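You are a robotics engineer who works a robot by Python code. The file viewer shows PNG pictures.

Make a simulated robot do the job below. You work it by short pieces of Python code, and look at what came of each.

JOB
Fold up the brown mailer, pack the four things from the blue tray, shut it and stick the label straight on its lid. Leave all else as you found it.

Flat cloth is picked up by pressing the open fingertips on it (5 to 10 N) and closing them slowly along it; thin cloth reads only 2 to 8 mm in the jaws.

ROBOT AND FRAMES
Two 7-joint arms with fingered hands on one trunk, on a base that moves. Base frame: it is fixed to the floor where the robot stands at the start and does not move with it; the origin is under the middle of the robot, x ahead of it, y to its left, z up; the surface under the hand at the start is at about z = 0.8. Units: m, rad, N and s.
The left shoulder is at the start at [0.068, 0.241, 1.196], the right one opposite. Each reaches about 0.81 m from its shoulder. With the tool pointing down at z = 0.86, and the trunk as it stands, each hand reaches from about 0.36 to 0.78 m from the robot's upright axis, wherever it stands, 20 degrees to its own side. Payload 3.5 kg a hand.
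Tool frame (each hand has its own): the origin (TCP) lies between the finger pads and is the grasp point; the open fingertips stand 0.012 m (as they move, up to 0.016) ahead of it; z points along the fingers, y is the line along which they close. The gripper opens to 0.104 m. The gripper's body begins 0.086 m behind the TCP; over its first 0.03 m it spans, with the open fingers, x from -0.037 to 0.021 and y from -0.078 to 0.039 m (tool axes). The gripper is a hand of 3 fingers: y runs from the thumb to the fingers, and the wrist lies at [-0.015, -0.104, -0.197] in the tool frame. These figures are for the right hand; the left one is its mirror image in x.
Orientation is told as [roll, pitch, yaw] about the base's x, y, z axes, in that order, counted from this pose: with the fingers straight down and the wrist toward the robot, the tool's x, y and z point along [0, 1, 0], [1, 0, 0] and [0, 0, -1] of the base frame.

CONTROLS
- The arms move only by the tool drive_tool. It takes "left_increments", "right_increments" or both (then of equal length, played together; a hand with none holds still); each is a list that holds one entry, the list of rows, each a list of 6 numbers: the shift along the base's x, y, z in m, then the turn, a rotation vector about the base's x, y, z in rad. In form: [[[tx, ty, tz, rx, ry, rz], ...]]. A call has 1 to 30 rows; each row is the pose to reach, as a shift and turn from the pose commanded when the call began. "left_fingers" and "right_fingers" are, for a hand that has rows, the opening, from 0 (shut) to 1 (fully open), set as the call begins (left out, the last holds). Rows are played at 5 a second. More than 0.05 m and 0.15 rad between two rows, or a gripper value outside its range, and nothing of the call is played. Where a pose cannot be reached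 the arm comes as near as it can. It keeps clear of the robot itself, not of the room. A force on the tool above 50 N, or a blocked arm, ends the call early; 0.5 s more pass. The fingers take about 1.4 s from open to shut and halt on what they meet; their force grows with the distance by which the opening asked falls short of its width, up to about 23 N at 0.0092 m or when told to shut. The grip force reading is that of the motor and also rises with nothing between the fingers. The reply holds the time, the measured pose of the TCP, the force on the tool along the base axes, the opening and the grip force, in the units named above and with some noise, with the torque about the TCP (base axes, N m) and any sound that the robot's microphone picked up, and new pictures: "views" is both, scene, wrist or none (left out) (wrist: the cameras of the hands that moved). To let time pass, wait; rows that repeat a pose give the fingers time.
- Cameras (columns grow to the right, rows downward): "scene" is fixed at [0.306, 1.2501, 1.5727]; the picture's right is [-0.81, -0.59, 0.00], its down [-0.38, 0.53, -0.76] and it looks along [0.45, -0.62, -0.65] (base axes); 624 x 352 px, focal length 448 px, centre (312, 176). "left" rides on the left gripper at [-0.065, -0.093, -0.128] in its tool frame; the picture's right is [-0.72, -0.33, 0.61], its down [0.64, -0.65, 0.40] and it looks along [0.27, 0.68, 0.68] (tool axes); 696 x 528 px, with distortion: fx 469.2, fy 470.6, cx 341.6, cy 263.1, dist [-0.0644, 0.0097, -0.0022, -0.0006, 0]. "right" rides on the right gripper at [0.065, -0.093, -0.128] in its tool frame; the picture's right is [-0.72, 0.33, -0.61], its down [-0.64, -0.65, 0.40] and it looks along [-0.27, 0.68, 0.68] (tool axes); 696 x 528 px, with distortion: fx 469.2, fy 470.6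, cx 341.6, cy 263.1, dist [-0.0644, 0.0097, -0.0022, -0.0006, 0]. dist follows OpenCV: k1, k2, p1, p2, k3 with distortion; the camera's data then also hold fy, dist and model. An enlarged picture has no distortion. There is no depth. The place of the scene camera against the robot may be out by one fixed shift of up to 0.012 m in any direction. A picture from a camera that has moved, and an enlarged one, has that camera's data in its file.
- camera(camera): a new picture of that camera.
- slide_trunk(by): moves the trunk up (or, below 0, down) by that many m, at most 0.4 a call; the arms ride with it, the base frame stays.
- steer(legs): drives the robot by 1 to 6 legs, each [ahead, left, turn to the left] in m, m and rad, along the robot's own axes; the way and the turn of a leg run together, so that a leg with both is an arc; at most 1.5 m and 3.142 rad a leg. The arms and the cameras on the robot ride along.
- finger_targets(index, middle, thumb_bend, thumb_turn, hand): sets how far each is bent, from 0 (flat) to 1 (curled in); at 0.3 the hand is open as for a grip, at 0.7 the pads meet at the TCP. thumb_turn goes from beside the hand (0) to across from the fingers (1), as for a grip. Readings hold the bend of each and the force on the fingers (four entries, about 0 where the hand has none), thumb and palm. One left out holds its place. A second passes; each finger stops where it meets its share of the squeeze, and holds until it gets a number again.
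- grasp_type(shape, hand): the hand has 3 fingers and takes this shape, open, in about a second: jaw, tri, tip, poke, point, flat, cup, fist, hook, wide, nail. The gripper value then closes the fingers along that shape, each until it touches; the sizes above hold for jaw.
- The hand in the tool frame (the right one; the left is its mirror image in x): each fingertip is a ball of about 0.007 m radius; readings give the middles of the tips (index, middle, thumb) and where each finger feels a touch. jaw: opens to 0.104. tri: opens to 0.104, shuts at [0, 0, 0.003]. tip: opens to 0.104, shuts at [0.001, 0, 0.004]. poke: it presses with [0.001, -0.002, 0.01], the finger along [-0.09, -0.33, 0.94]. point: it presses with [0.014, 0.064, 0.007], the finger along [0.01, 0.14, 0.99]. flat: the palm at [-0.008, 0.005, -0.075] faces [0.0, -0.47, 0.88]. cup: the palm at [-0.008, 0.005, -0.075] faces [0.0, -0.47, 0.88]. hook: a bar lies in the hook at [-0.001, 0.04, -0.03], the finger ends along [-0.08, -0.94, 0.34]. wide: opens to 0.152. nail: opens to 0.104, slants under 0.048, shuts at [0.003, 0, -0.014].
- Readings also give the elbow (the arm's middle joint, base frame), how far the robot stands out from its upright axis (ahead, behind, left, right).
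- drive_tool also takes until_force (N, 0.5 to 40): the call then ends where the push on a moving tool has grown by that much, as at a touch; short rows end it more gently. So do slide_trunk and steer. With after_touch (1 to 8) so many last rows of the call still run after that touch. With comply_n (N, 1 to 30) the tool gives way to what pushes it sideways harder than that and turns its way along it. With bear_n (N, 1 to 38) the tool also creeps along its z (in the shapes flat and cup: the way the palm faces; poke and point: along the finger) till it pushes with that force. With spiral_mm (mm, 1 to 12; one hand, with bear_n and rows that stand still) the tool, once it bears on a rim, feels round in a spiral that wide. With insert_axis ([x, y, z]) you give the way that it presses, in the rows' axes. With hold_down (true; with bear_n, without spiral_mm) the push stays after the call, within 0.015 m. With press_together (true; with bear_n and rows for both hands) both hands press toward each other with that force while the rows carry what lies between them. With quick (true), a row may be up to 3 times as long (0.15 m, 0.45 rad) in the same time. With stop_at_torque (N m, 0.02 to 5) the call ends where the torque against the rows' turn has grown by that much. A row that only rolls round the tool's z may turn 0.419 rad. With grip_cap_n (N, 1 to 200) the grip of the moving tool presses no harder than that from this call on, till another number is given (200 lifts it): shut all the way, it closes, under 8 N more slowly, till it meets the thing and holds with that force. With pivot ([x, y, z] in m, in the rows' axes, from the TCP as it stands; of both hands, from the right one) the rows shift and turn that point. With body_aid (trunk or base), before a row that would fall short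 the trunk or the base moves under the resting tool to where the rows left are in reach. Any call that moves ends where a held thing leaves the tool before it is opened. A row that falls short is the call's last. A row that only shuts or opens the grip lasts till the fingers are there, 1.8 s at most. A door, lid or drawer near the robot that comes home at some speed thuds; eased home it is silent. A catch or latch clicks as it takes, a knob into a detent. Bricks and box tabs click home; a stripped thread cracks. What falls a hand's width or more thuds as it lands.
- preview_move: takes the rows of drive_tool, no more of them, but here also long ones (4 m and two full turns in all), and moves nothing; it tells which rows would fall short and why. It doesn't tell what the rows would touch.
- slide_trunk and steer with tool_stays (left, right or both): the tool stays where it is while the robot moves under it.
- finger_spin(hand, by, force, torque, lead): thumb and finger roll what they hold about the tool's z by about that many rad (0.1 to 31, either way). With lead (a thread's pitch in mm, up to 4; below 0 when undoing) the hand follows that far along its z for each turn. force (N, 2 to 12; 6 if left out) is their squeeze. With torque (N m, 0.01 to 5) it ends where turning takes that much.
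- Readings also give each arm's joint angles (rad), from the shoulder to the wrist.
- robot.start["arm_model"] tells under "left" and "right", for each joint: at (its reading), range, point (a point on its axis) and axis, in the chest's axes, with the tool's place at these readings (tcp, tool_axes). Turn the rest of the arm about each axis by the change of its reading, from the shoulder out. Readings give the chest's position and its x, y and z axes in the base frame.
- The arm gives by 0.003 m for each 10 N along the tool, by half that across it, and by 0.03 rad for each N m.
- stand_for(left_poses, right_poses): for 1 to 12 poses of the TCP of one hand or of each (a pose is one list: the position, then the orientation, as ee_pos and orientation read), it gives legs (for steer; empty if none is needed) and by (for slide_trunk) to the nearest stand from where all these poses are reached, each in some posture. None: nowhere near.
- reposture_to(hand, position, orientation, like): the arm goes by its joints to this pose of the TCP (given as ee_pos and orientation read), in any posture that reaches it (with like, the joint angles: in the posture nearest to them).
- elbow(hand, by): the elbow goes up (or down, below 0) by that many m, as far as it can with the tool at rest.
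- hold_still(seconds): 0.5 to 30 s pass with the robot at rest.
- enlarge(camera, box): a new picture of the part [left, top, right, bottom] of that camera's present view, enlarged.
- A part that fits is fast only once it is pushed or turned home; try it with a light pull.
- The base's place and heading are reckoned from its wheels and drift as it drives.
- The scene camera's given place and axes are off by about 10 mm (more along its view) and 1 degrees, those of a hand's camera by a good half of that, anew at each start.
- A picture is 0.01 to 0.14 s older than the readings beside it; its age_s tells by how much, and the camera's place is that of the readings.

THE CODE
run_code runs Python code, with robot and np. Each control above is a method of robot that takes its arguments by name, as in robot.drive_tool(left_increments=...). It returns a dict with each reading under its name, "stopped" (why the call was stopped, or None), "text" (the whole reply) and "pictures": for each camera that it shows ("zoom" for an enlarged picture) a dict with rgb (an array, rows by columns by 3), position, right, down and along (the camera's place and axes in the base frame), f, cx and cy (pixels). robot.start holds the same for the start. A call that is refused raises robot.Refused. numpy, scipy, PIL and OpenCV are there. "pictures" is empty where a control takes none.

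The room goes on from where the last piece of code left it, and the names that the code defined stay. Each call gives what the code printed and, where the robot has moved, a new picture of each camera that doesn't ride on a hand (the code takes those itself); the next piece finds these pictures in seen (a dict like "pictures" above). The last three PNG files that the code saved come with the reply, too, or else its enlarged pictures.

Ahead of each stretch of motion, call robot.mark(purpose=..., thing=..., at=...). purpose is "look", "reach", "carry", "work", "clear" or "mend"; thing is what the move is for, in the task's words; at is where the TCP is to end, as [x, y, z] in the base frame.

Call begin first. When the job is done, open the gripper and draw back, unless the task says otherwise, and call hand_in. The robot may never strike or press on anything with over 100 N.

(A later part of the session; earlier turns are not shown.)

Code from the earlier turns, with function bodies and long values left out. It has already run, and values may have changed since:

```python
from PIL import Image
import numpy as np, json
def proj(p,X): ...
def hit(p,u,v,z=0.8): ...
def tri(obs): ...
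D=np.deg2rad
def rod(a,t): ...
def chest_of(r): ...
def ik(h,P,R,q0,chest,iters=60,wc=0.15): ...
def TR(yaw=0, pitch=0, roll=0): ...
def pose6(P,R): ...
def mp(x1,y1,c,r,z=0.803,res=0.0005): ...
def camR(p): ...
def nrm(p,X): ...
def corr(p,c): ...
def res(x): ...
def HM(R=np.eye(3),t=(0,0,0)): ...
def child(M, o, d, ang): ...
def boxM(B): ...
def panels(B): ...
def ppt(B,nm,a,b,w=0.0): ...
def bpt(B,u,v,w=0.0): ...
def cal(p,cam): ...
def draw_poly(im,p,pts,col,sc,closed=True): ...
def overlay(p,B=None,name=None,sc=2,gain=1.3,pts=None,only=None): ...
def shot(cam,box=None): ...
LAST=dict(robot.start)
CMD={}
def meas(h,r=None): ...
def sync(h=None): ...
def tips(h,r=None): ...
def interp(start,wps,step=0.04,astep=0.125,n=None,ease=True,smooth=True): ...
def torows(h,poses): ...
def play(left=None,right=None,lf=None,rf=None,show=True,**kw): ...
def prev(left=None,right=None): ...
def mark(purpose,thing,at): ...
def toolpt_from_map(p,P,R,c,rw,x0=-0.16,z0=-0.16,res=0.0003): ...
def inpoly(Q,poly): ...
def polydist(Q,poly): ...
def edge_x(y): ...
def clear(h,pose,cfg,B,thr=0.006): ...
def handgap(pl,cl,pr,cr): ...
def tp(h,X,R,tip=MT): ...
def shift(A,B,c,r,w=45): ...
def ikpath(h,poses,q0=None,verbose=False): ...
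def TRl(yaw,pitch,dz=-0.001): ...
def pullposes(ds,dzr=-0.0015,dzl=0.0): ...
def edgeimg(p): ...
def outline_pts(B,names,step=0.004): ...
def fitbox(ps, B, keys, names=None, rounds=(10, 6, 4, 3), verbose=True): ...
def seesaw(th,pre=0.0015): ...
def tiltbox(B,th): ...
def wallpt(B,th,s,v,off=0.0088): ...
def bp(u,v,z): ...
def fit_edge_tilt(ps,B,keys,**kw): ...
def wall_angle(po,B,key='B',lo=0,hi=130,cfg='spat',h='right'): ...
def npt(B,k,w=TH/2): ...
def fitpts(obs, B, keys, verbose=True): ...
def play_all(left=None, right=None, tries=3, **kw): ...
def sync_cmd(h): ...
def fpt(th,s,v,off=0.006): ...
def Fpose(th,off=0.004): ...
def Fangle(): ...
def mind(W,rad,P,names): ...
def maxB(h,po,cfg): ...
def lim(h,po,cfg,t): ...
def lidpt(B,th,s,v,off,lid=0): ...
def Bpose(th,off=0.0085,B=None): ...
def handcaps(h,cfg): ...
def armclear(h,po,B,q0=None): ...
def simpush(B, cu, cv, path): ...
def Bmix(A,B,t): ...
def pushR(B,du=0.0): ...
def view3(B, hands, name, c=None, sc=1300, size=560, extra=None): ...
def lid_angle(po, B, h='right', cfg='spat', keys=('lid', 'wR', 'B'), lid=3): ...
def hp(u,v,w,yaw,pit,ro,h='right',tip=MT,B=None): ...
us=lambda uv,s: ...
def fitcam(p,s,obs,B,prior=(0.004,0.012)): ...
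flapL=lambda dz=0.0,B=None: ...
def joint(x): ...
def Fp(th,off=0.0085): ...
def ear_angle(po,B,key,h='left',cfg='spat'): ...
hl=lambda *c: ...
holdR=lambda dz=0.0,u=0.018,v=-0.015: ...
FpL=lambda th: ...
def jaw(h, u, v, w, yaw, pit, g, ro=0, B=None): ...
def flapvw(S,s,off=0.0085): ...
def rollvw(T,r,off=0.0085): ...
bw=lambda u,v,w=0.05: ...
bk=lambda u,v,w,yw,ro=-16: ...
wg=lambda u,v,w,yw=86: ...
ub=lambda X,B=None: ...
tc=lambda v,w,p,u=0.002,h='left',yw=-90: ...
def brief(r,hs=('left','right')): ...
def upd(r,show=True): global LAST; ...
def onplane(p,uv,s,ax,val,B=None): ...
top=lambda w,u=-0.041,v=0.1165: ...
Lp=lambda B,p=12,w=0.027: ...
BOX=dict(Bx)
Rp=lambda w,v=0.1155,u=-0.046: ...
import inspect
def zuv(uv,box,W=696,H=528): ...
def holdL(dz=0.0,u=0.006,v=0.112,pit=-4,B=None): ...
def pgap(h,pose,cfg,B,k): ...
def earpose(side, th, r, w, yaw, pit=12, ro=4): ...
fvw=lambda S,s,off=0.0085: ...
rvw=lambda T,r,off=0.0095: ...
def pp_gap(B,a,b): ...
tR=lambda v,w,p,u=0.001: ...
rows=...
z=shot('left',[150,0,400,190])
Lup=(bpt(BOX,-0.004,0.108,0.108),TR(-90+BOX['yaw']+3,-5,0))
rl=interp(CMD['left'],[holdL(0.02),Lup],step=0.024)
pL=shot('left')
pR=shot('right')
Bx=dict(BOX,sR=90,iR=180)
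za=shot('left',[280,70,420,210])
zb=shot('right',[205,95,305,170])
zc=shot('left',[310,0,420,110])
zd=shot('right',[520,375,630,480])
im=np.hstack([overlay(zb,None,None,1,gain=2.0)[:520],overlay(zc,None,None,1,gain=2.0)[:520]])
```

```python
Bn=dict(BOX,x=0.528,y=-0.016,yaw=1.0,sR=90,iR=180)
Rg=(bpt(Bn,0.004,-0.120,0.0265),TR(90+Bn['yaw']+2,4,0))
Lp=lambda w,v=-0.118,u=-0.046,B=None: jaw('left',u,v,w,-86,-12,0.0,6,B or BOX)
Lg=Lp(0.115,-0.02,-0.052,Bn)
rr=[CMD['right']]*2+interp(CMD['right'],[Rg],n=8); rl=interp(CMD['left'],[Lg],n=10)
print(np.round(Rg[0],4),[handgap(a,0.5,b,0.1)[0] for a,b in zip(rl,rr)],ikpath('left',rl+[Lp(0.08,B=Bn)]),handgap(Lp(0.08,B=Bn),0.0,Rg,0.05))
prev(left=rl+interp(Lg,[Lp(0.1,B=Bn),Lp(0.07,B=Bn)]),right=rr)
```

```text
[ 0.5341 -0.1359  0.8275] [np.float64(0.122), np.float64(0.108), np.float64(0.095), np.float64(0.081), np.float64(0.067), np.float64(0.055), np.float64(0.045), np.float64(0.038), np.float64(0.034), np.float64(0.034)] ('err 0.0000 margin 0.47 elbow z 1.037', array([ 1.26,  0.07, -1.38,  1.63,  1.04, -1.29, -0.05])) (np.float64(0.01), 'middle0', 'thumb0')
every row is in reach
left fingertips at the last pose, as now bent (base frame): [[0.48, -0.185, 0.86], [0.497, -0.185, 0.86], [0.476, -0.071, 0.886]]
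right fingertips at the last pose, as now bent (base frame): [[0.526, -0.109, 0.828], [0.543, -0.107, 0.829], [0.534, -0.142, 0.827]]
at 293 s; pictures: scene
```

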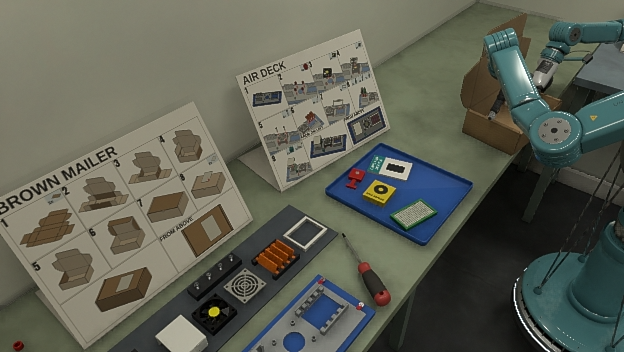

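```python
mark('work','brown mailer: squeeze the right wall and slide the box back onto the bench',Rg[0])
r=play_all(left=rl,right=rr,lf=0.0,rf=0.0,grip_cap_n=200)
pL=shot('left'); pR=shot('right'); z=shot('scene',[480,0,600,130]); overlay(z,Bn,'z.png',1.6)
overlay(pR,Bn,'r.png',1.5,gain=1.6,only=['sR','F']); overlay(pL,Bn,'l.png',1.5,only=['B','base','F','sR','iR'])
```

```text
t 295.9 stopped: None []
  extra: ['right_touch: [[0.007, 0.0141, 0.0017], [-0.0112, 0.0147, 0.0017], [-0.0004, 0.0046, 0.0021]]']
  left [0.4735, -0.0303, 0.9196] [  5.4  11.9 -85. ] F [0.5, 0.1, -0.4] T [0.02, -0.01, -0.03] w 0.0323 g 0.2 ff [0.1, 0.0, 0.1, 0.1, 0.0, 0.1]
  right [0.5329, -0.1344, 0.8281] [ 0.1 -4.2 93.1] F [0.1, -0.6, -0.6] T [-0.04, -0.01, 0.0] w 0.0131 g 22.9 ff [11.9, 4.8, 0.1, 0.0, 16.8, 0.0]
at 296 s; pictures: scene, z.png, r.png, l.png
```

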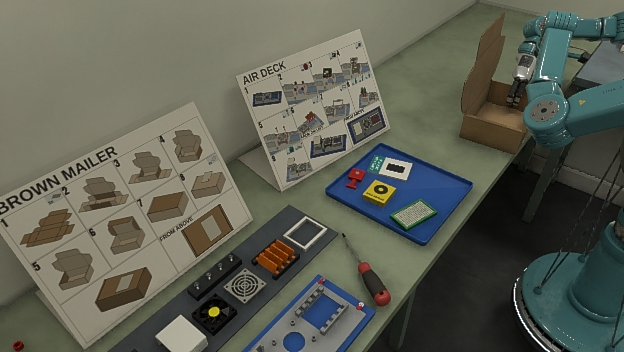

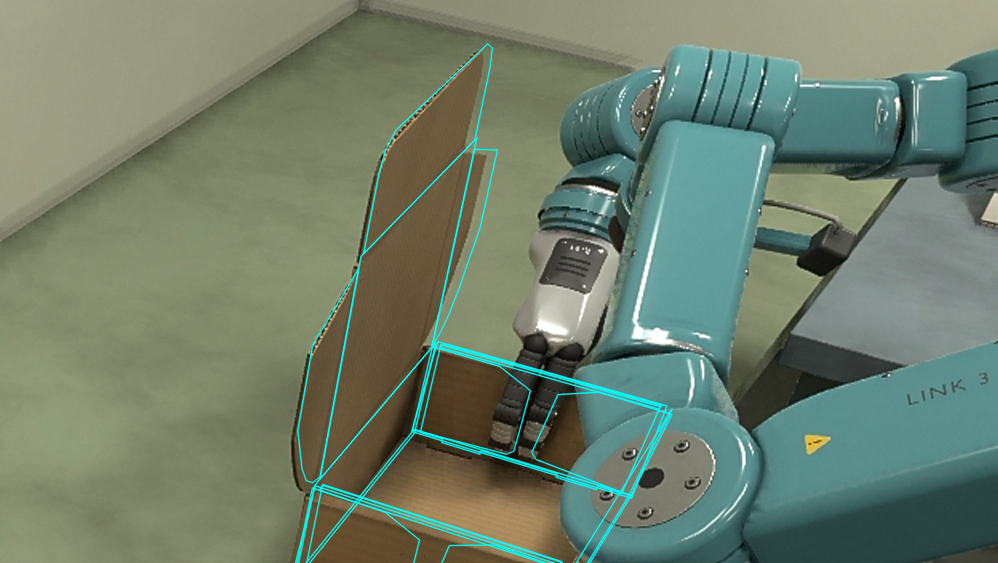

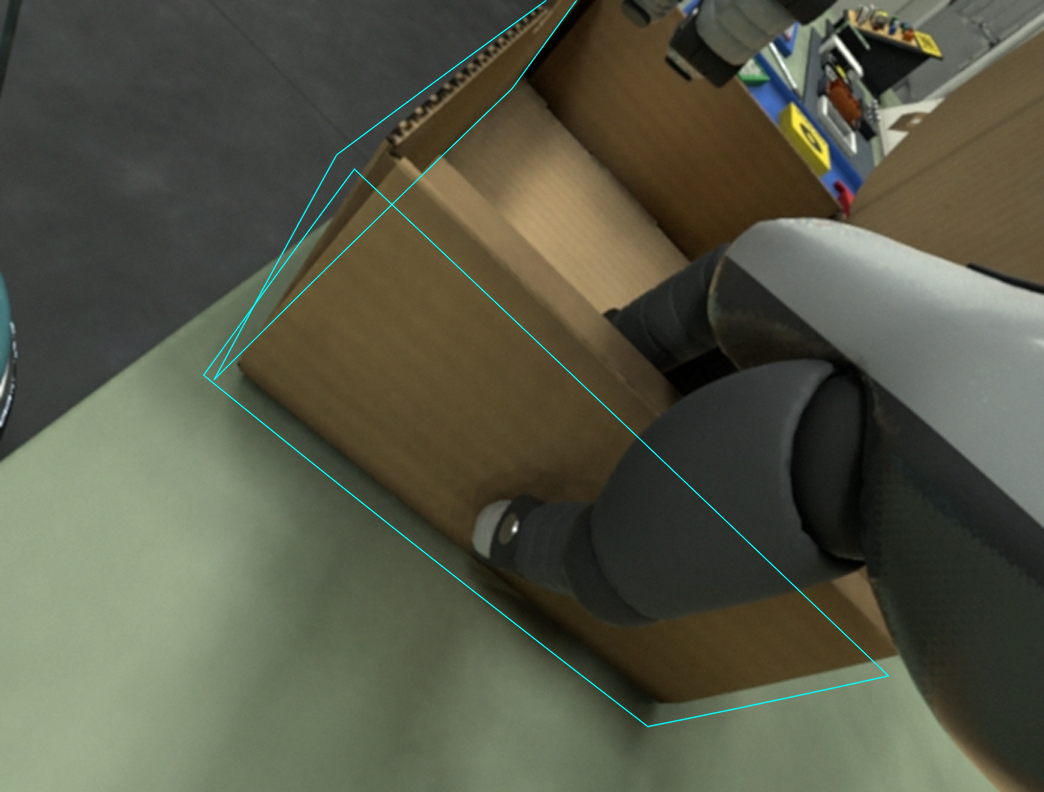

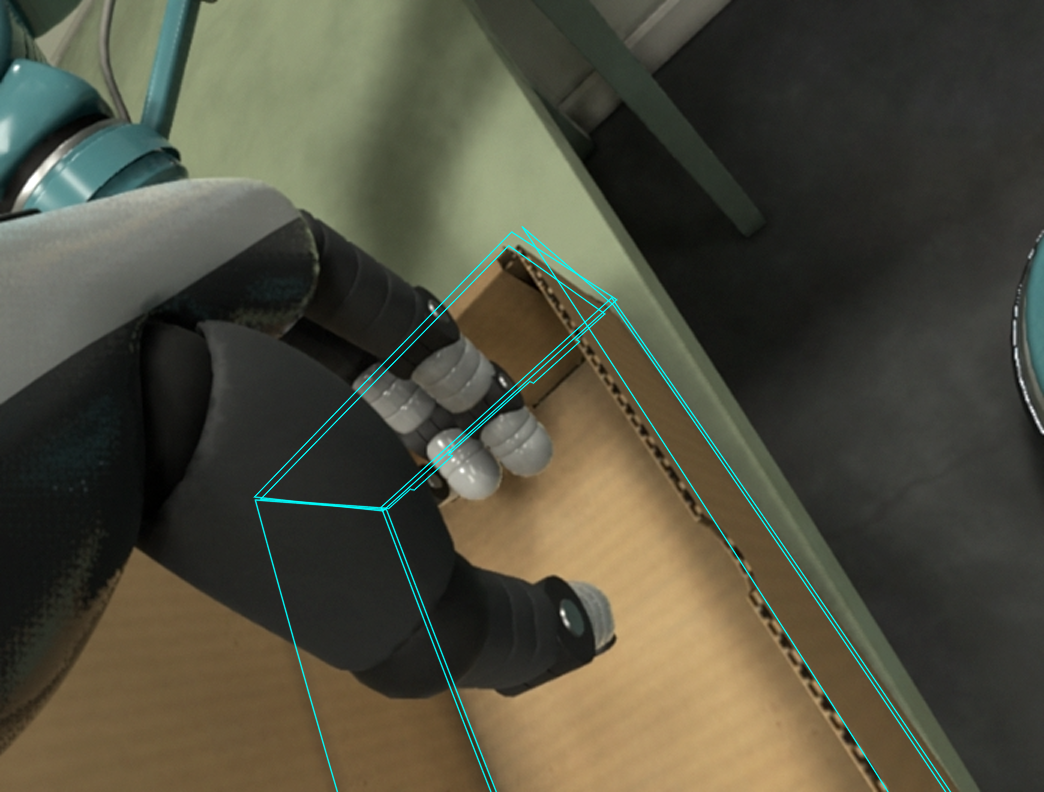

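```python
Bx=fitpts([(pR,1.5,{'cFR':(238,363),'sRf':(401,161),'FtR':(391,141),'cBR':(660,702),'cFL':(528,76)}),(pL,1.5,{'FtR':(521,248),'sRf':(505,250)}),(z,1.6,{'wR1':(485,155),'BtL':(310,495)})],dict(Bn,F=87),['x','y','yaw','F','sR','roll','z','B'])
print(np.round([ub(t,Bx) for t in tips('right')],4))
za=shot('left',[300,150,420,290]); zb=shot('scene',[520,90,560,120]); zc=shot('right',[230,70,330,145])
overlay(za,None,'a.png',2,gain=2.0); overlay(zb,None,'b.png',2,gain=2.0); overlay(zc,None,'c.png',1,gain=2.0)
```

```text
{'x': 0.5294, 'y': -0.0061, 'yaw': 2.0941, 'F': 85.2979, 'sR': 88.6685, 'roll': -0.3326, 'z': 0.8021, 'B': 87.6303}
  res {'cFR': 1.4, 'sRf': 1.1, 'FtR': 0.4, 'cBR': 3.0, 'cFL': 5.7, 'wR1': 2.9, 'BtL': 1.6}
[[-0.0076 -0.1101  0.0238]
 [ 0.009  -0.1089  0.0248]
 [-0.0015 -0.1288  0.0242]]
at 297 s; pictures: a.png, b.png, c.png
```

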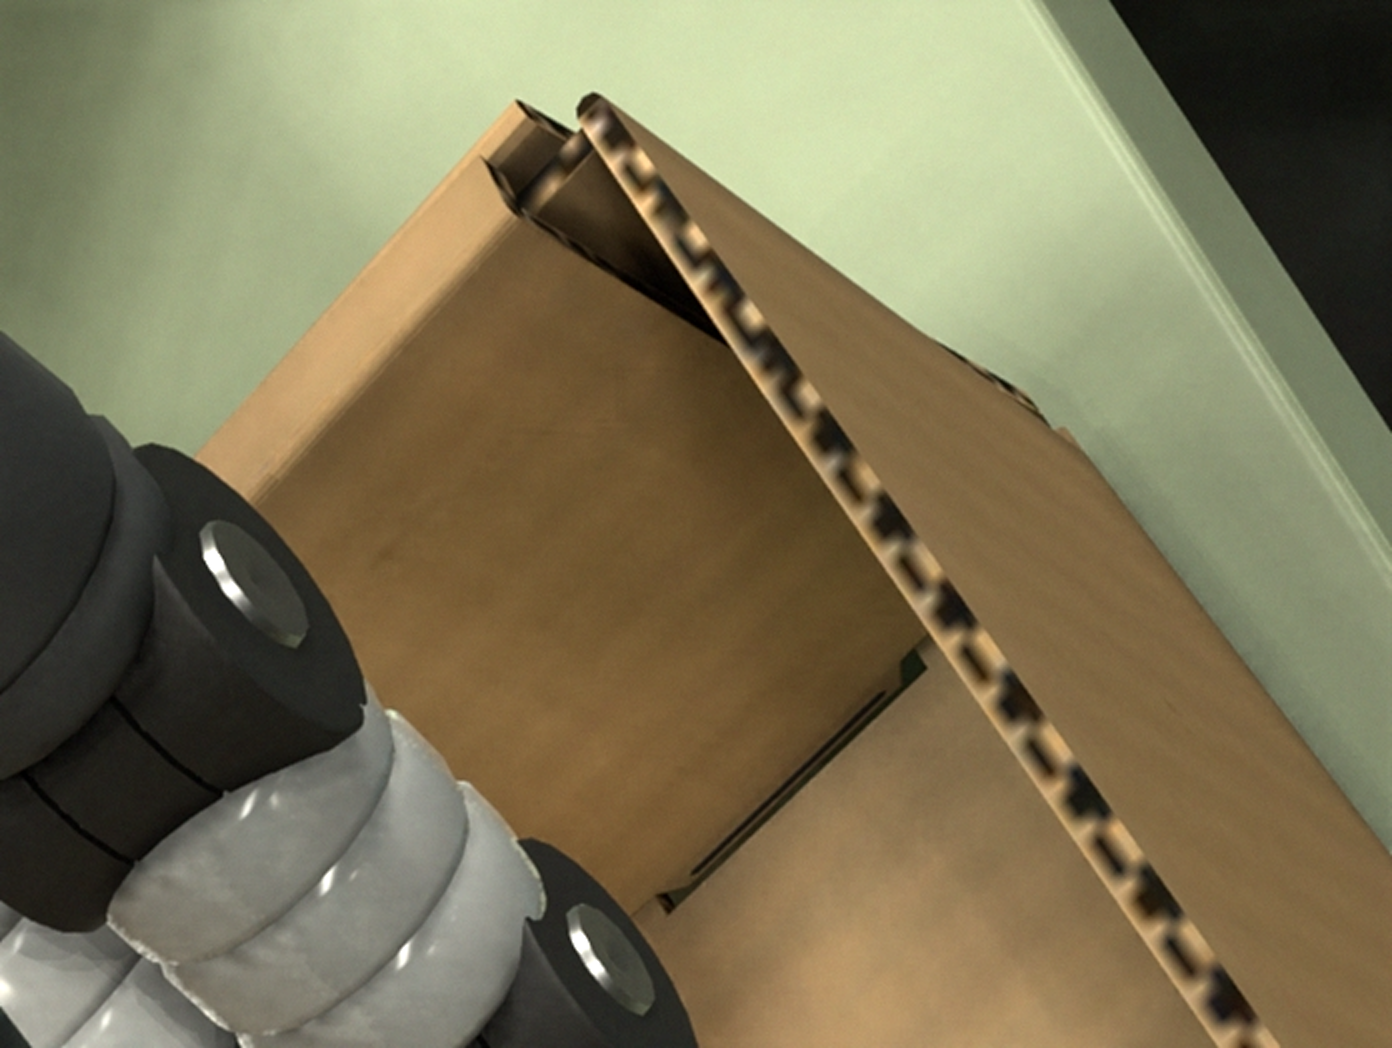

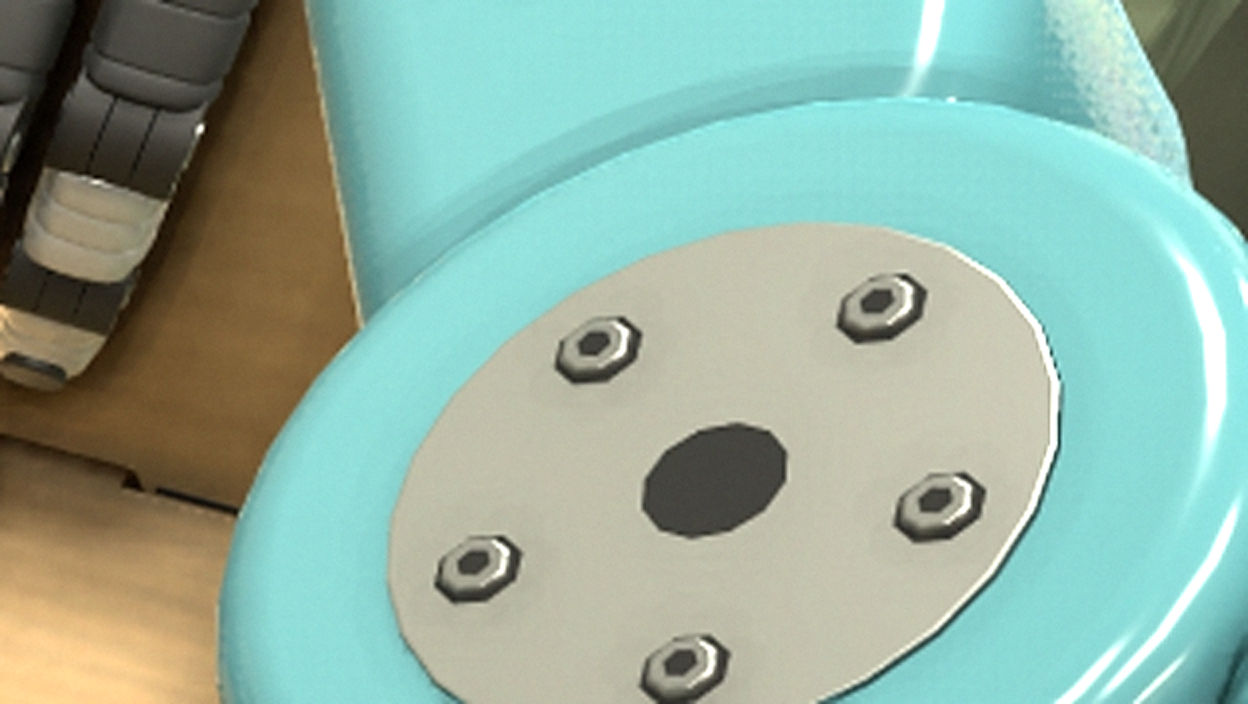

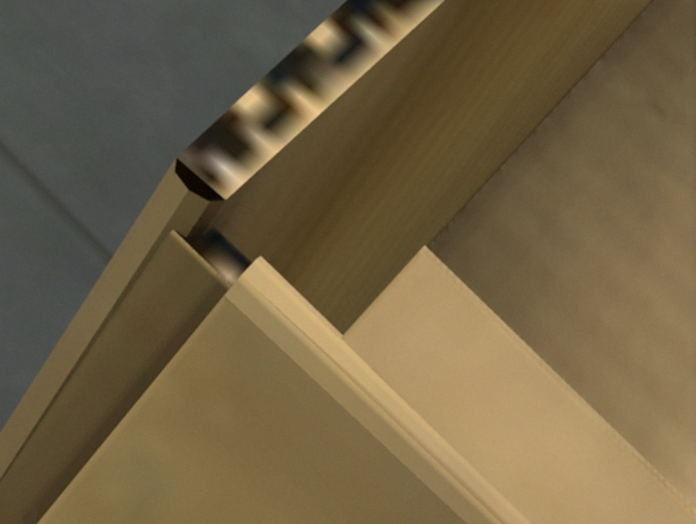

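```python
BOX.update(Bx); BOX.update(z=0.801,roll=0,sR=89.5,iR=180,tR=70)
for nm,(a,b) in {'outer top front':((520,102),(240,272)),'ridge front':((512,203),(425,246))}.items():
    X=tri([(za,a[0]/2,a[1]/2),(zc,*b)]); print(nm,np.round(X[1],4), np.round(ub(X[0]),4))
sync('right')
Rg=(CMD['right'][0]+[0,0,-0.001],CMD['right'][1])
Lp=lambda w,v=-0.122,u=-0.048,B=None: jaw('left',u,v,w,-86,-12,0.0,6,B or BOX)
rl=interp(CMD['left'],[Lp(0.112,-0.085,-0.056),Lp(0.104,-0.118,-0.051),Lp(0.094)],step=0.025)
g=[handgap(a,0.0,Rg,0.05) for a in rl+[Lp(0.075)]]; print(g); print([clear('left',po,0.0,BOX,0.008) for po in rl])
assert min(x[0] for x in g)>0.008
mark('reach','brown mailer: top of the right inner wall',rl[-1][0])
r=play_all(left=rl,right=[Rg],lf=0.0,rf=0.0,grip_cap_n=8)
print(np.round([ub(t) for t in tips('left')],4),np.round([ub(t) for t in tips('right')],4))
pL=shot('left'); pR=shot('right')
overlay(pR,BOX,'r.png',1.5,gain=1.6,only=['sR','F','tR']); overlay(pL,BOX,'l.png',1.5,only=['B','base','F','sR','iR'])
```

```text
outer top front [0.0002 0.0002] [-0.0809 -0.1245  0.0794]
ridge front [0.0005 0.0005] [-0.0768 -0.117   0.0812]
[(np.float64(0.031), 'middle0', 'palm'), (np.float64(0.02), 'middle1', 'palm'), (np.float64(0.014), 'middle1', 'palm'), (np.float64(0.009), 'middle1', 'palm'), (np.float64(0.007), 'middle0', 'palm'), (np.float64(0.007), 'middle0', 'thumb0')]
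[[], [], [], [], ['tR/index2- 7']]
Traceback (most recent call last):
  File "code180", line 9, in <module>
    assert min(x[0] for x in g)>0.008
           ^^^^^^^^^^^^^^^^^^^^^^^^^^
AssertionError
at 297 s; pictures: none, as the robot has not moved
```

```python
Rg=(CMD['right'][0]+[0,0,-0.0025],CMD['right'][1])
Lp=lambda w,v=-0.122,u=-0.052,B=None: jaw('left',u,v,w,-86,-12,0.0,6,B or BOX)
rl=interp(CMD['left'],[Lp(0.112,-0.085,-0.058),Lp(0.104,-0.118,-0.054),Lp(0.095)],step=0.025)
g=[handgap(a,0.0,Rg,0.05)[0] for a in rl+[Lp(0.075)]]; print(g)
assert min(g)>0.008
mark('reach','brown mailer: top of the right inner wall',rl[-1][0])
r=play_all(left=rl,right=[Rg],lf=0.0,rf=0.0,grip_cap_n=8)
print(np.round([ub(t) for t in tips('left')],4),np.round([ub(t) for t in tips('right')],4))
pL=shot('left'); pR=shot('right')
overlay(pR,BOX,'r.png',1.5,gain=1.6,only=['sR','F','tR']); overlay(pL,BOX,'l.png',1.5,only=['B','base','F','sR','iR'])
```

```text
[np.float64(0.032), np.float64(0.023), np.float64(0.017), np.float64(0.012), np.float64(0.011), np.float64(0.011)]
t 298.1 stopped: None []
  extra: ['right_touch: [[0.0071, 0.0135, 0.0028], [-0.0115, 0.0135, 0.0023], [-0.0001, 0.0042, 0.0021]]']
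  left [0.4777, -0.1236, 0.8995] [  5.4  12.  -84.2] F [-0.1, -0.5, 0.6] T [0.0, 0.0, 0.01] w 0.0 g 8.5 ff [0.0, 0.0, 0.0, 0.0, 0.1, 0.1]
  right [0.5331, -0.1339, 0.8275] [ 0.1 -4.2 93.1] F [-0.3, -0.2, 0.0] T [-0.03, -0.01, -0.02] w 0.0127 g 8.4 ff [3.7, 1.6, 0.0, 0.0, 5.1, 0.0]
[[-0.0614 -0.1175  0.0933]
 [-0.0446 -0.1164  0.0956]
 [-0.0566 -0.1108  0.0971]] [[-0.007  -0.1084  0.0251]
 [ 0.0091 -0.107   0.0258]
 [-0.0005 -0.1281  0.025 ]]
at 298 s; pictures: scene, r.png, l.png
```

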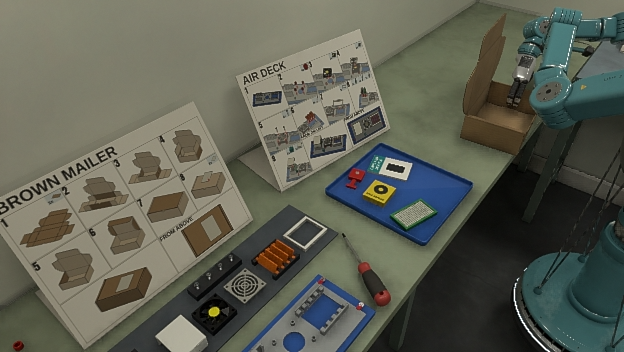

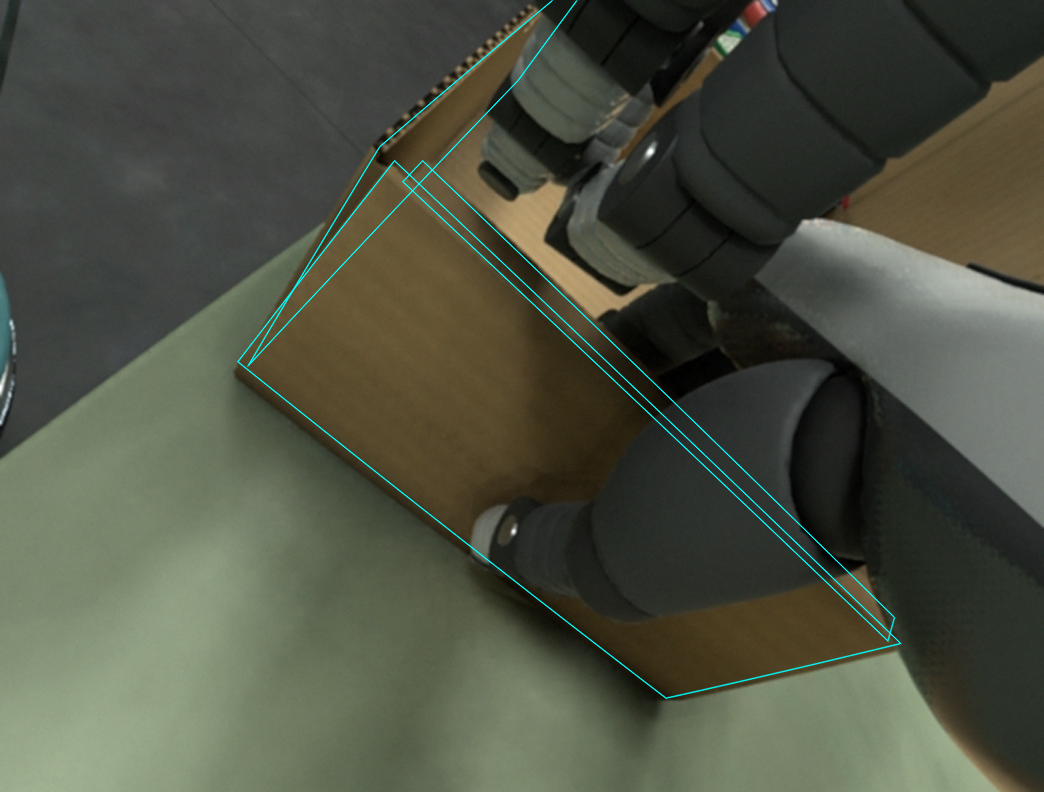

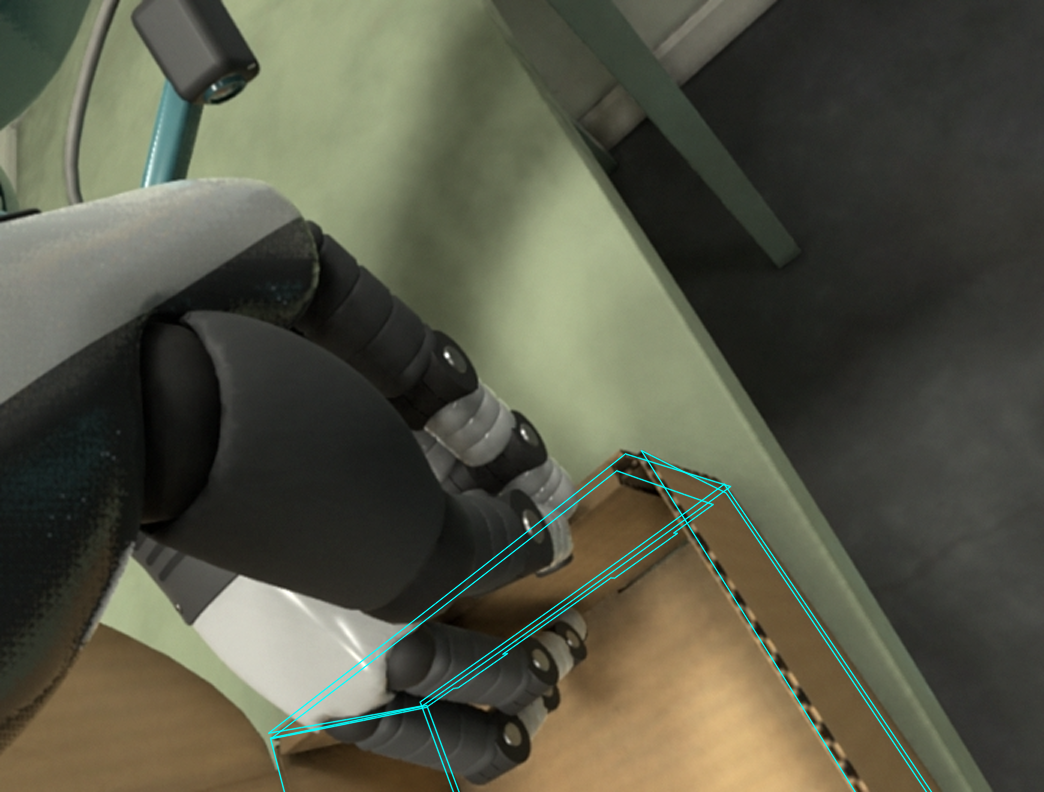

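```python
rows=[Lp(w) for w in (0.092,0.088,0.084,0.081,0.078,0.075,0.072,0.069,0.066)]
mark('work','brown mailer: press the right inner wall down into its slots',Lp(0.08)[0])
r=play(left=rows,lf=0.0,grip_cap_n=200,until_force=32)
print(np.round([ub(t) for t in tips('left')],4),np.round([ub(t) for t in tips('right')],4))
pL=shot('left'); pR=shot('right'); za=shot('left',[380,280,500,410])
overlay(pR,BOX,'r.png',1.5,gain=1.6,only=['sR','F','tR']); overlay(za,None,'l.png',1.5,gain=2)
```

```text
t 300.7 stopped: stopped in row 9 (left hand): the force on the tool changed by as much as was asked; the commanded pose now lies on the row's line, as far along as the tool got [('heard', 'click, click')]
  extra: ['right_touch: [[0.0059, 0.0127, 0.0029], [-0.0109, 0.0143, 0.0023], [0.0011, 0.0033, 0.0018]]', 'heard: click, click', "stopped in row 9 (left hand): the force on the tool changed by as much as was asked; the commanded pose now lies on the row's line, as far along as the tool got"]
  left [0.4801, -0.1286, 0.8893] [  5.3  11.2 -83.9] F [0.7, 1.7, 7.1] T [0.01, 0.03, -0.03] w 0.0 g 23.1 ff [0.0, 0.0, 0.1, 0.0, 0.1, 0.0]
  right [0.5332, -0.1338, 0.8271] [ 0.  -4.2 93.1] F [0.3, -0.7, 2.3] T [0.0, 0.01, 0.02] w 0.0129 g 8.2 ff [3.0, 1.6, 0.1, 0.0, 5.4, 0.0]
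[[-0.0589 -0.1189  0.0847]
 [-0.0424 -0.1215  0.0855]
 [-0.051  -0.1176  0.0883]] [[-0.0068 -0.1083  0.0246]
 [ 0.0092 -0.1069  0.0254]
 [-0.001  -0.1294  0.0242]]
at 301 s; pictures: scene, r.png, l.png
```

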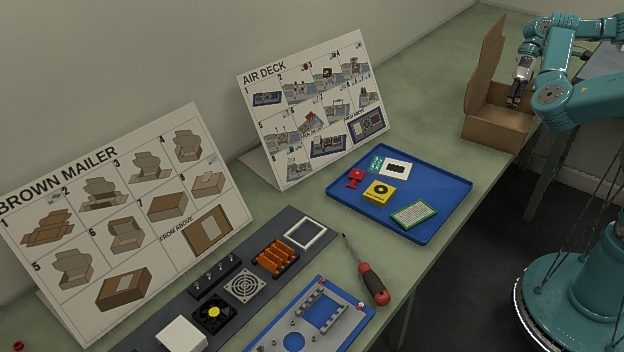

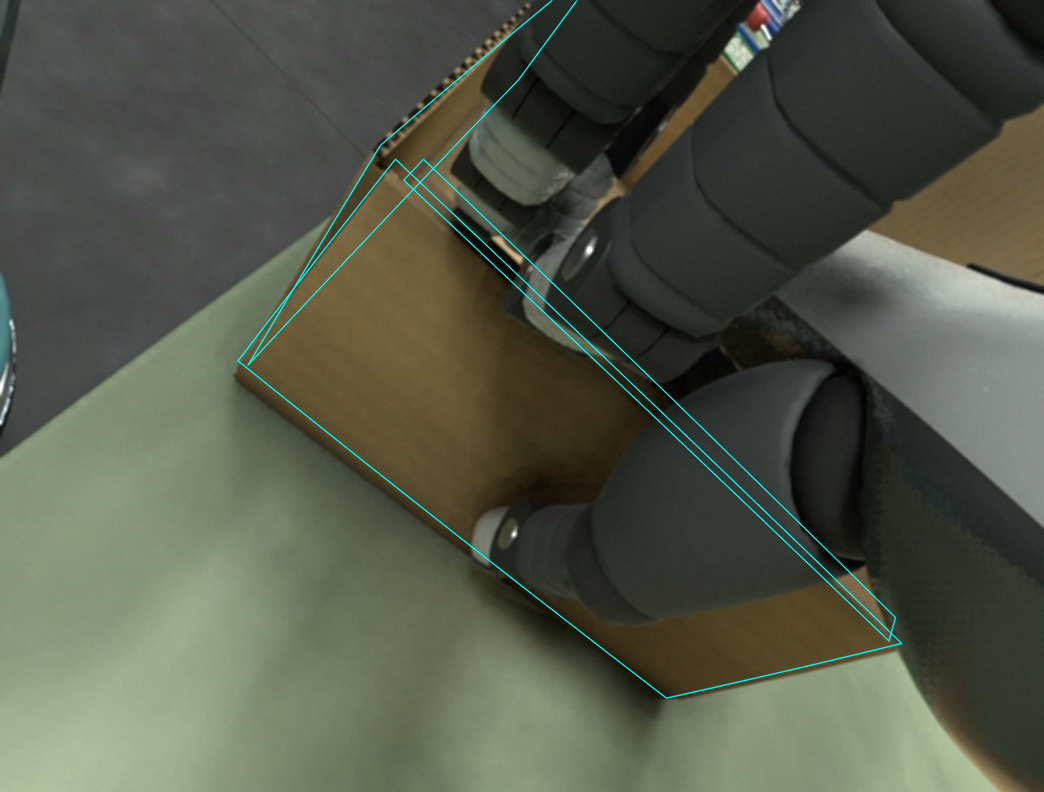

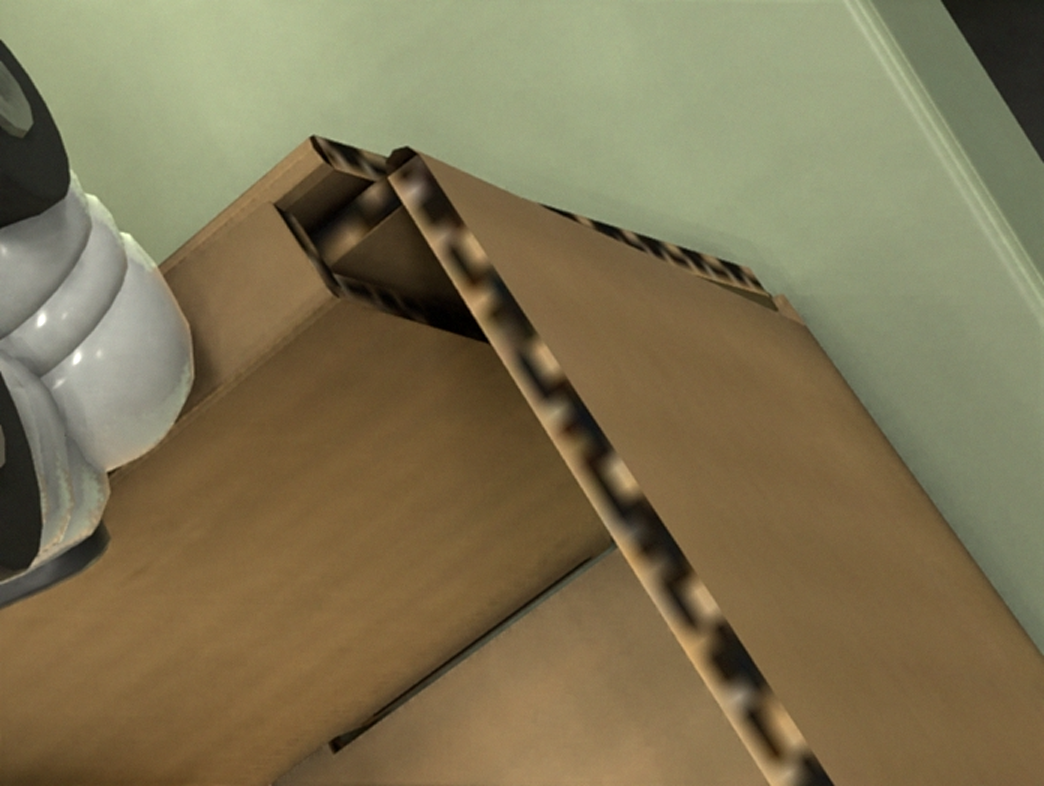

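```python
zt=shot('scene',[315,135,485,255]); overlay(zt,None,'a.png',2.2,gain=1.3)
zb=shot('scene',[0,95,260,352]); overlay(zb,None,'b.png',2.5,gain=1.3)
zc=shot('scene',[520,0,624,110]); overlay(zc,None,'c.png',2,gain=1.3)
print(zt['rgb'].shape,zb['rgb'].shape)
```

```text
(352, 624, 3) (352, 624, 3)
at 301 s; pictures: a.png, b.png, c.png
```

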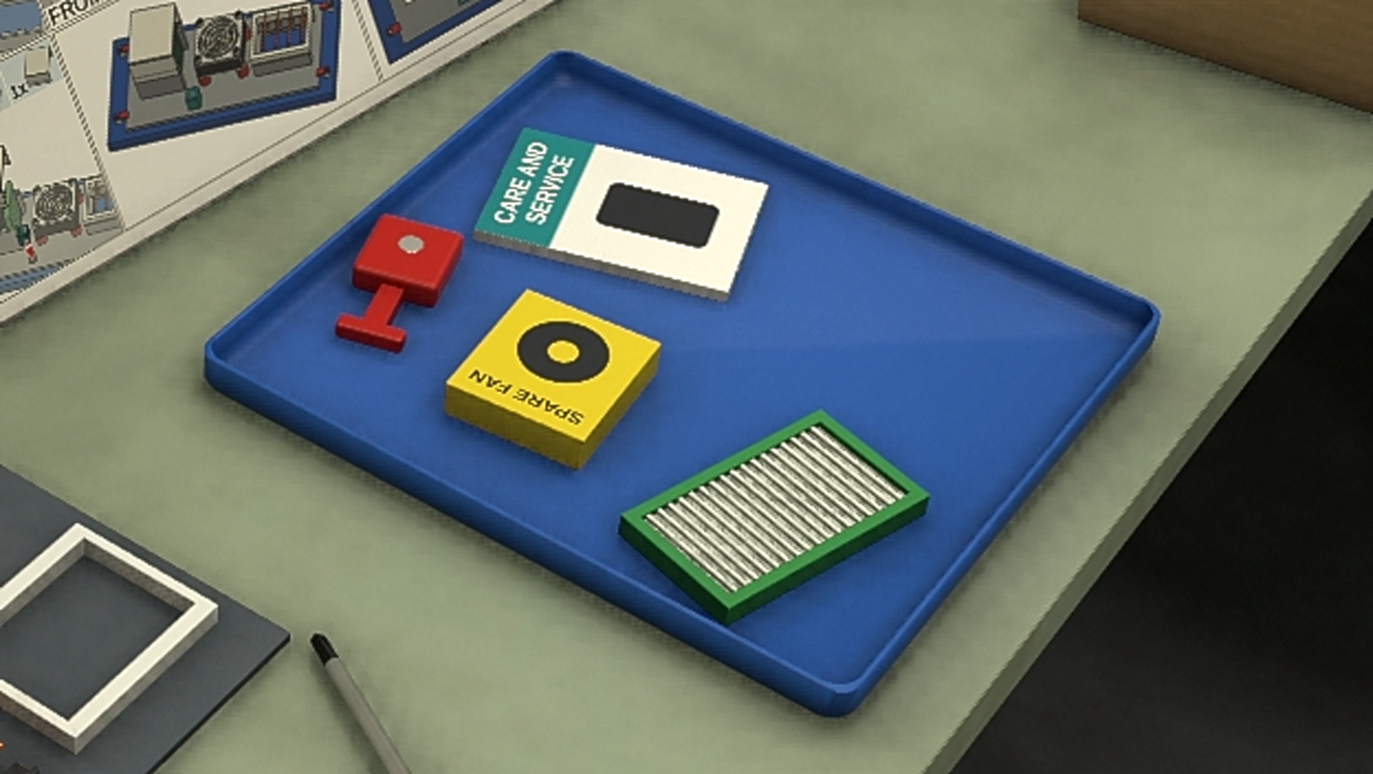

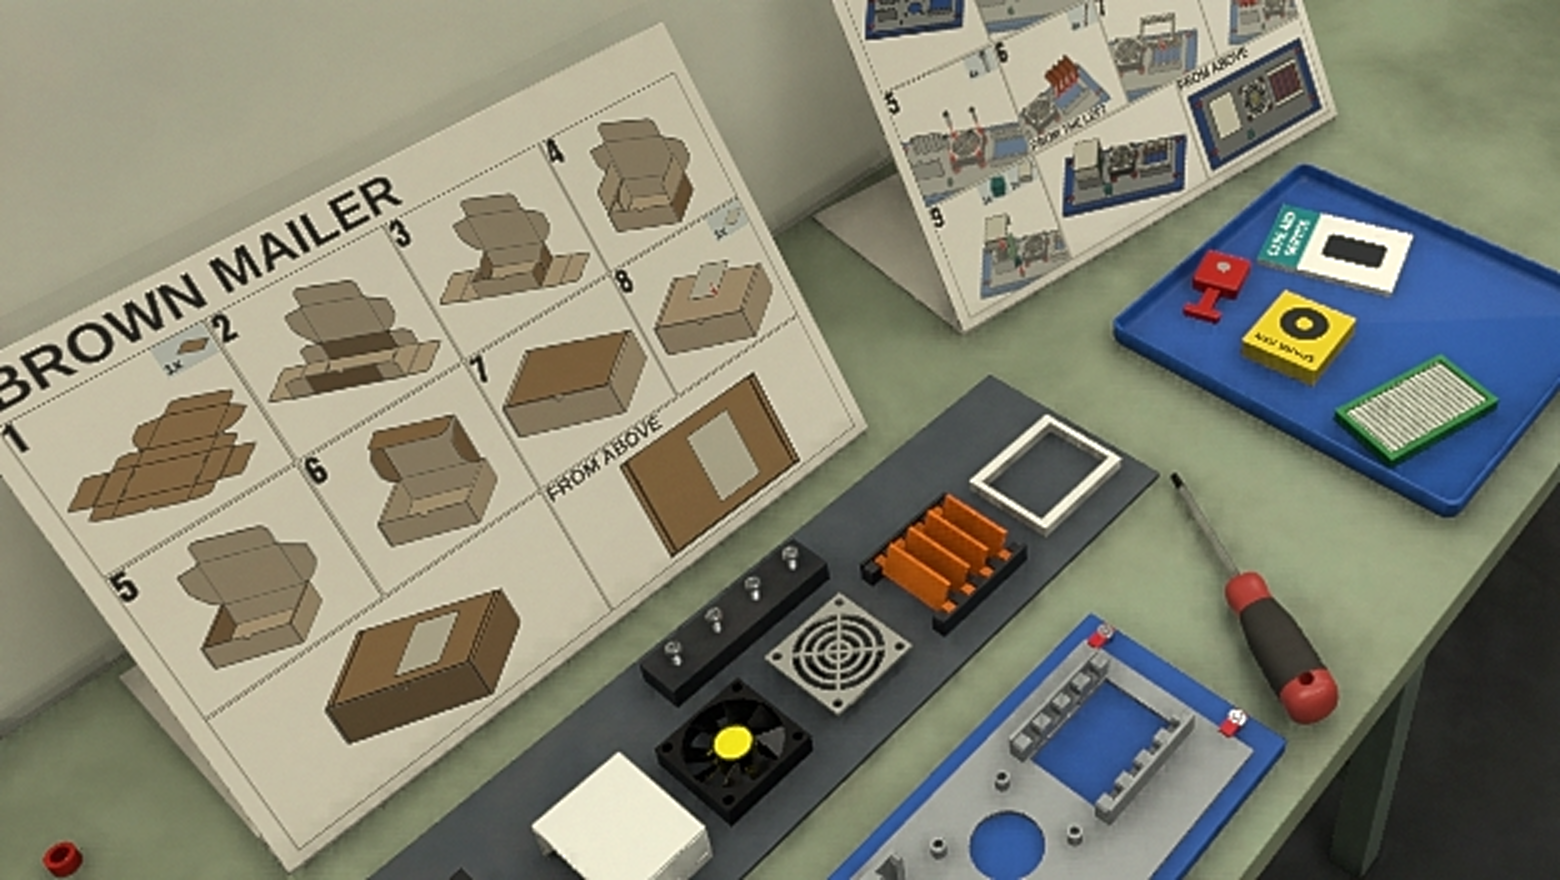

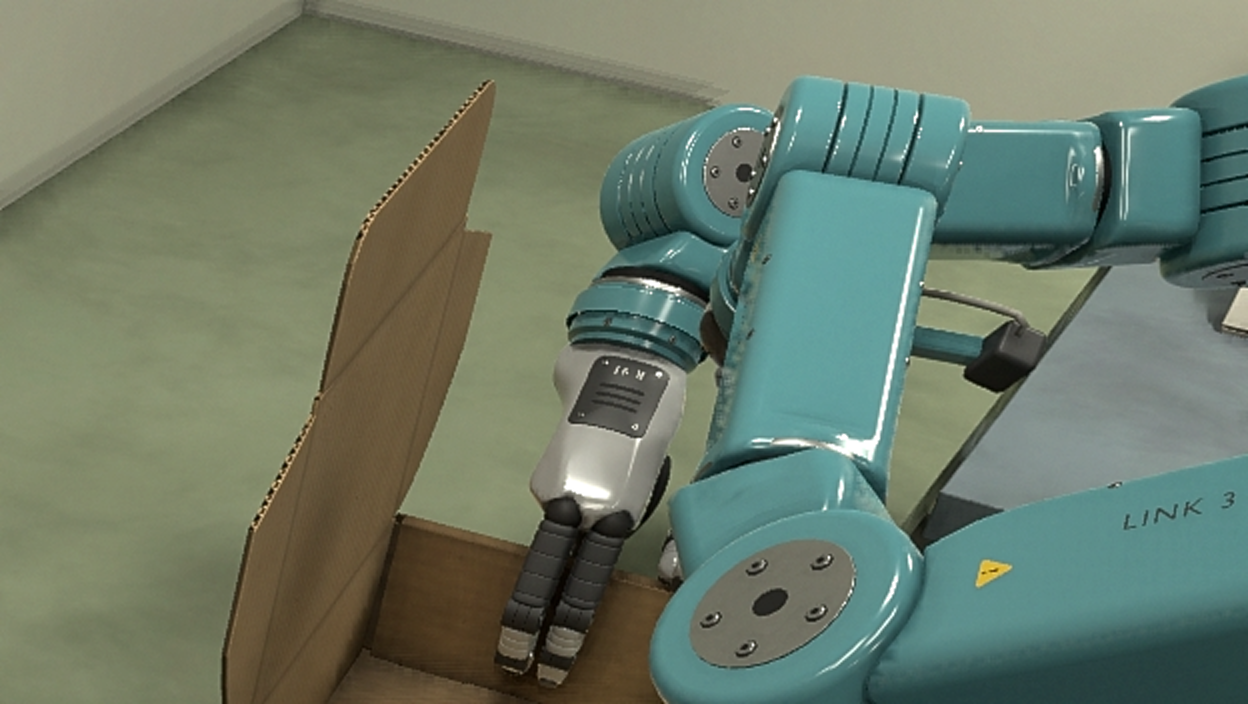

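```python
def quad(p,s,uvs,z):
    X=np.array([onplane(p,uv,s,2,z) for uv in uvs]) if False else np.array([hit(p,*us(uv,s),z) for uv in uvs])
    c=X.mean(0); e=[X[(i+1)%4]-X[i] for i in range(4)]
    print('c',np.round(c,4),'sides',[round(float(np.linalg.norm(a)),4) for a in e],'dirs',[round(float(np.rad2deg(np.arctan2(a[1],a[0]))),1) for a in e]); return X
Qb=quad(zt,2.2,[(524,127),(769,184),(726,291),(474,232)],0.810)
Qf=quad(zt,2.2,[(528,290),(661,344),(583,441),(446,384)],0.824)
Qg=quad(zt,2.2,[(822,409),(930,494),(729,608),(620,518)],0.817)
Qk=quad(zt,2.2,[(382,213),(464,228),(437,291),(352,268)],0.820)
for uv in [(336,320),(406,340),(392,290),(380,320)]: print(np.round(hit(zt,*us(uv,2.2),0.812),4))
Qt=quad(zt,2.2,[(560,46),(1166,310),(842,706),(200,358)],0.815)
def height(p,s,top,bot,z0=0.803):
    B=hit(p,*us(bot,s),z0); zs=np.linspace(z0,z0+0.05,200); d=[np.linalg.norm(proj(p,[B[0],B[1],z])[0]-np.array(us(top,s))) for z in zs]; return round(zs[np.argmin(d)]-z0,4)
print('heights',height(zt,2.2,(726,291),(724,302)),height(zt,2.2,(583,441),(578,470)),height(zt,2.2,(729,608),(727,626)),height(zt,2.2,(437,291),(435,308)),height(zt,2.2,(842,700),(838,718),0.80))
```

```text
c [0.694  0.3803 0.81  ] sides [0.1062, 0.0745, 0.1046, 0.0761] dirs [-165.1, 103.8, 15.8, -75.0]
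c [0.6609 0.4954 0.824 ] sides [0.0576, 0.0652, 0.0575, 0.0659] dirs [-177.1, 92.5, 3.7, -87.4]
c [0.56   0.5071 0.817 ] sides [0.0554, 0.1005, 0.0552, 0.1022] dirs [161.0, 71.1, -17.1, -108.8]
c [0.7445 0.467  0.82  ] sides [0.0341, 0.0417, 0.0357, 0.0376] dirs [-159.9, 106.7, 13.4, -75.8]
[0.7491 0.5125 0.812 ]
[0.7205 0.506  0.812 ]
[0.7411 0.4839 0.812 ]
[0.7351 0.5021 0.812 ]
c [0.633  0.4406 0.815 ] sides [0.2822, 0.2644, 0.2794, 0.2626] dirs [177.6, 87.5, -2.8, -91.8]
heights 0.0058 0.0151 0.0093 0.009 0.0093
at 301 s; pictures: none, as the robot has not moved
```

```python
Qb=quad(zt,2.2,[(524,127),(769,184),(726,291),(474,232)],0.809)
Qf=quad(zt,2.2,[(528,290),(661,344),(583,441),(446,384)],0.818)
Qg=quad(zt,2.2,[(822,409),(930,494),(729,608),(620,518)],0.8125)
Qk=quad(zt,2.2,[(382,213),(464,228),(437,291),(352,268)],0.8125)
Qt=quad(zt,2.2,[(560,46),(1166,310),(842,706),(200,358)],0.811); print(np.round(Qt,3))
G_={'filter':([0.562,0.503,0.815],-19),'fan':([0.664,0.490,0.816],3),'book':([0.694,0.379,0.814],-75),'key':([0.743,0.475,0.814],-75),'key15':([0.740,0.49,0.814],15)}
for k,(p,yw) in G_.items():
    q,e,m,pts=ik('left',np.array(p),TR(yw,0,0),LAST['left_joint angles'],chest_of(LAST),iters=80); print(k,round(e,3),round(m,2))
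    print('   ',robot.stand_for(left_poses=[list(p)+[0,0,float(D(yw))]])['text'])
ps=[list(p)+[0,0,float(D(yw))] for k,(p,yw) in G_.items() if k!='key15']+[[0.53,0.05,0.82,0,0,-1.4],[0.53,-0.06,0.82,0,0,-1.4],[0.53,0.0,0.82,0,0,0]]
print(robot.stand_for(left_poses=ps)['text'])
ps=[list(p)+[0,0,float(D(yw))] for k,(p,yw) in G_.items() if k!='key']+[[0.53,0.05,0.82,0,0,-1.4],[0.53,-0.06,0.82,0,0,-1.4],[0.53,0.0,0.82,0,0,0]]
print(robot.stand_for(left_poses=ps)['text'])
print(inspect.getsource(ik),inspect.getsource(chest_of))
```

```text
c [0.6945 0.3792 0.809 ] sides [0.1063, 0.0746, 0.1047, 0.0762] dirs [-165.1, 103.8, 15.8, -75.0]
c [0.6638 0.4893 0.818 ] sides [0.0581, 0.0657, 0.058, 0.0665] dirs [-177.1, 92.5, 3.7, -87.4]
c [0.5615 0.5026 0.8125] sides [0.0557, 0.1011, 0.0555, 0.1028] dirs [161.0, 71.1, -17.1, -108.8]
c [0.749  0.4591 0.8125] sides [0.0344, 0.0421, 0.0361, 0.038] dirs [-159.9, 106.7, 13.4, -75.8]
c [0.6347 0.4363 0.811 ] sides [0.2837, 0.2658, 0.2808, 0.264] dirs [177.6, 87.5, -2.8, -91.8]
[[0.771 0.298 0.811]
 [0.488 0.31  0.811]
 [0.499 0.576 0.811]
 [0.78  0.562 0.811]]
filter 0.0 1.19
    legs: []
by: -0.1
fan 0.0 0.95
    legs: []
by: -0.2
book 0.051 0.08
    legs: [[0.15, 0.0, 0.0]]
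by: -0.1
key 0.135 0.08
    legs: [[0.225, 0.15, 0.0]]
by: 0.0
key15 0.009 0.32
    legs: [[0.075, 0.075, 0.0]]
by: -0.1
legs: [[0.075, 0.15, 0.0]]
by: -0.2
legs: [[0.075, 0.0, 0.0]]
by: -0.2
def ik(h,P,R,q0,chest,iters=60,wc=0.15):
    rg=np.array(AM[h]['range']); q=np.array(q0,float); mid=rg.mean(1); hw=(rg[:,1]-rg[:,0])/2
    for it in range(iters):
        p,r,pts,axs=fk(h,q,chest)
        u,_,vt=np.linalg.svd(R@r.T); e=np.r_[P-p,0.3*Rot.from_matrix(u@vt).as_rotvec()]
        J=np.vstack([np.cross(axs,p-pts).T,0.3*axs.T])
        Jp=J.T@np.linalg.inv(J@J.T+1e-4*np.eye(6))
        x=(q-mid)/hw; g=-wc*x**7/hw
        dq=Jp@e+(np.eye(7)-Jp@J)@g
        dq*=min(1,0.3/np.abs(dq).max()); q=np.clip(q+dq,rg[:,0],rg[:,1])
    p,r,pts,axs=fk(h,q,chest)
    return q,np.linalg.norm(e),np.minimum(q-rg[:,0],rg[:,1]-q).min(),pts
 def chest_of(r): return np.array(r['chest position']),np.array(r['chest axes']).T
at 301 s; pictures: scene
```

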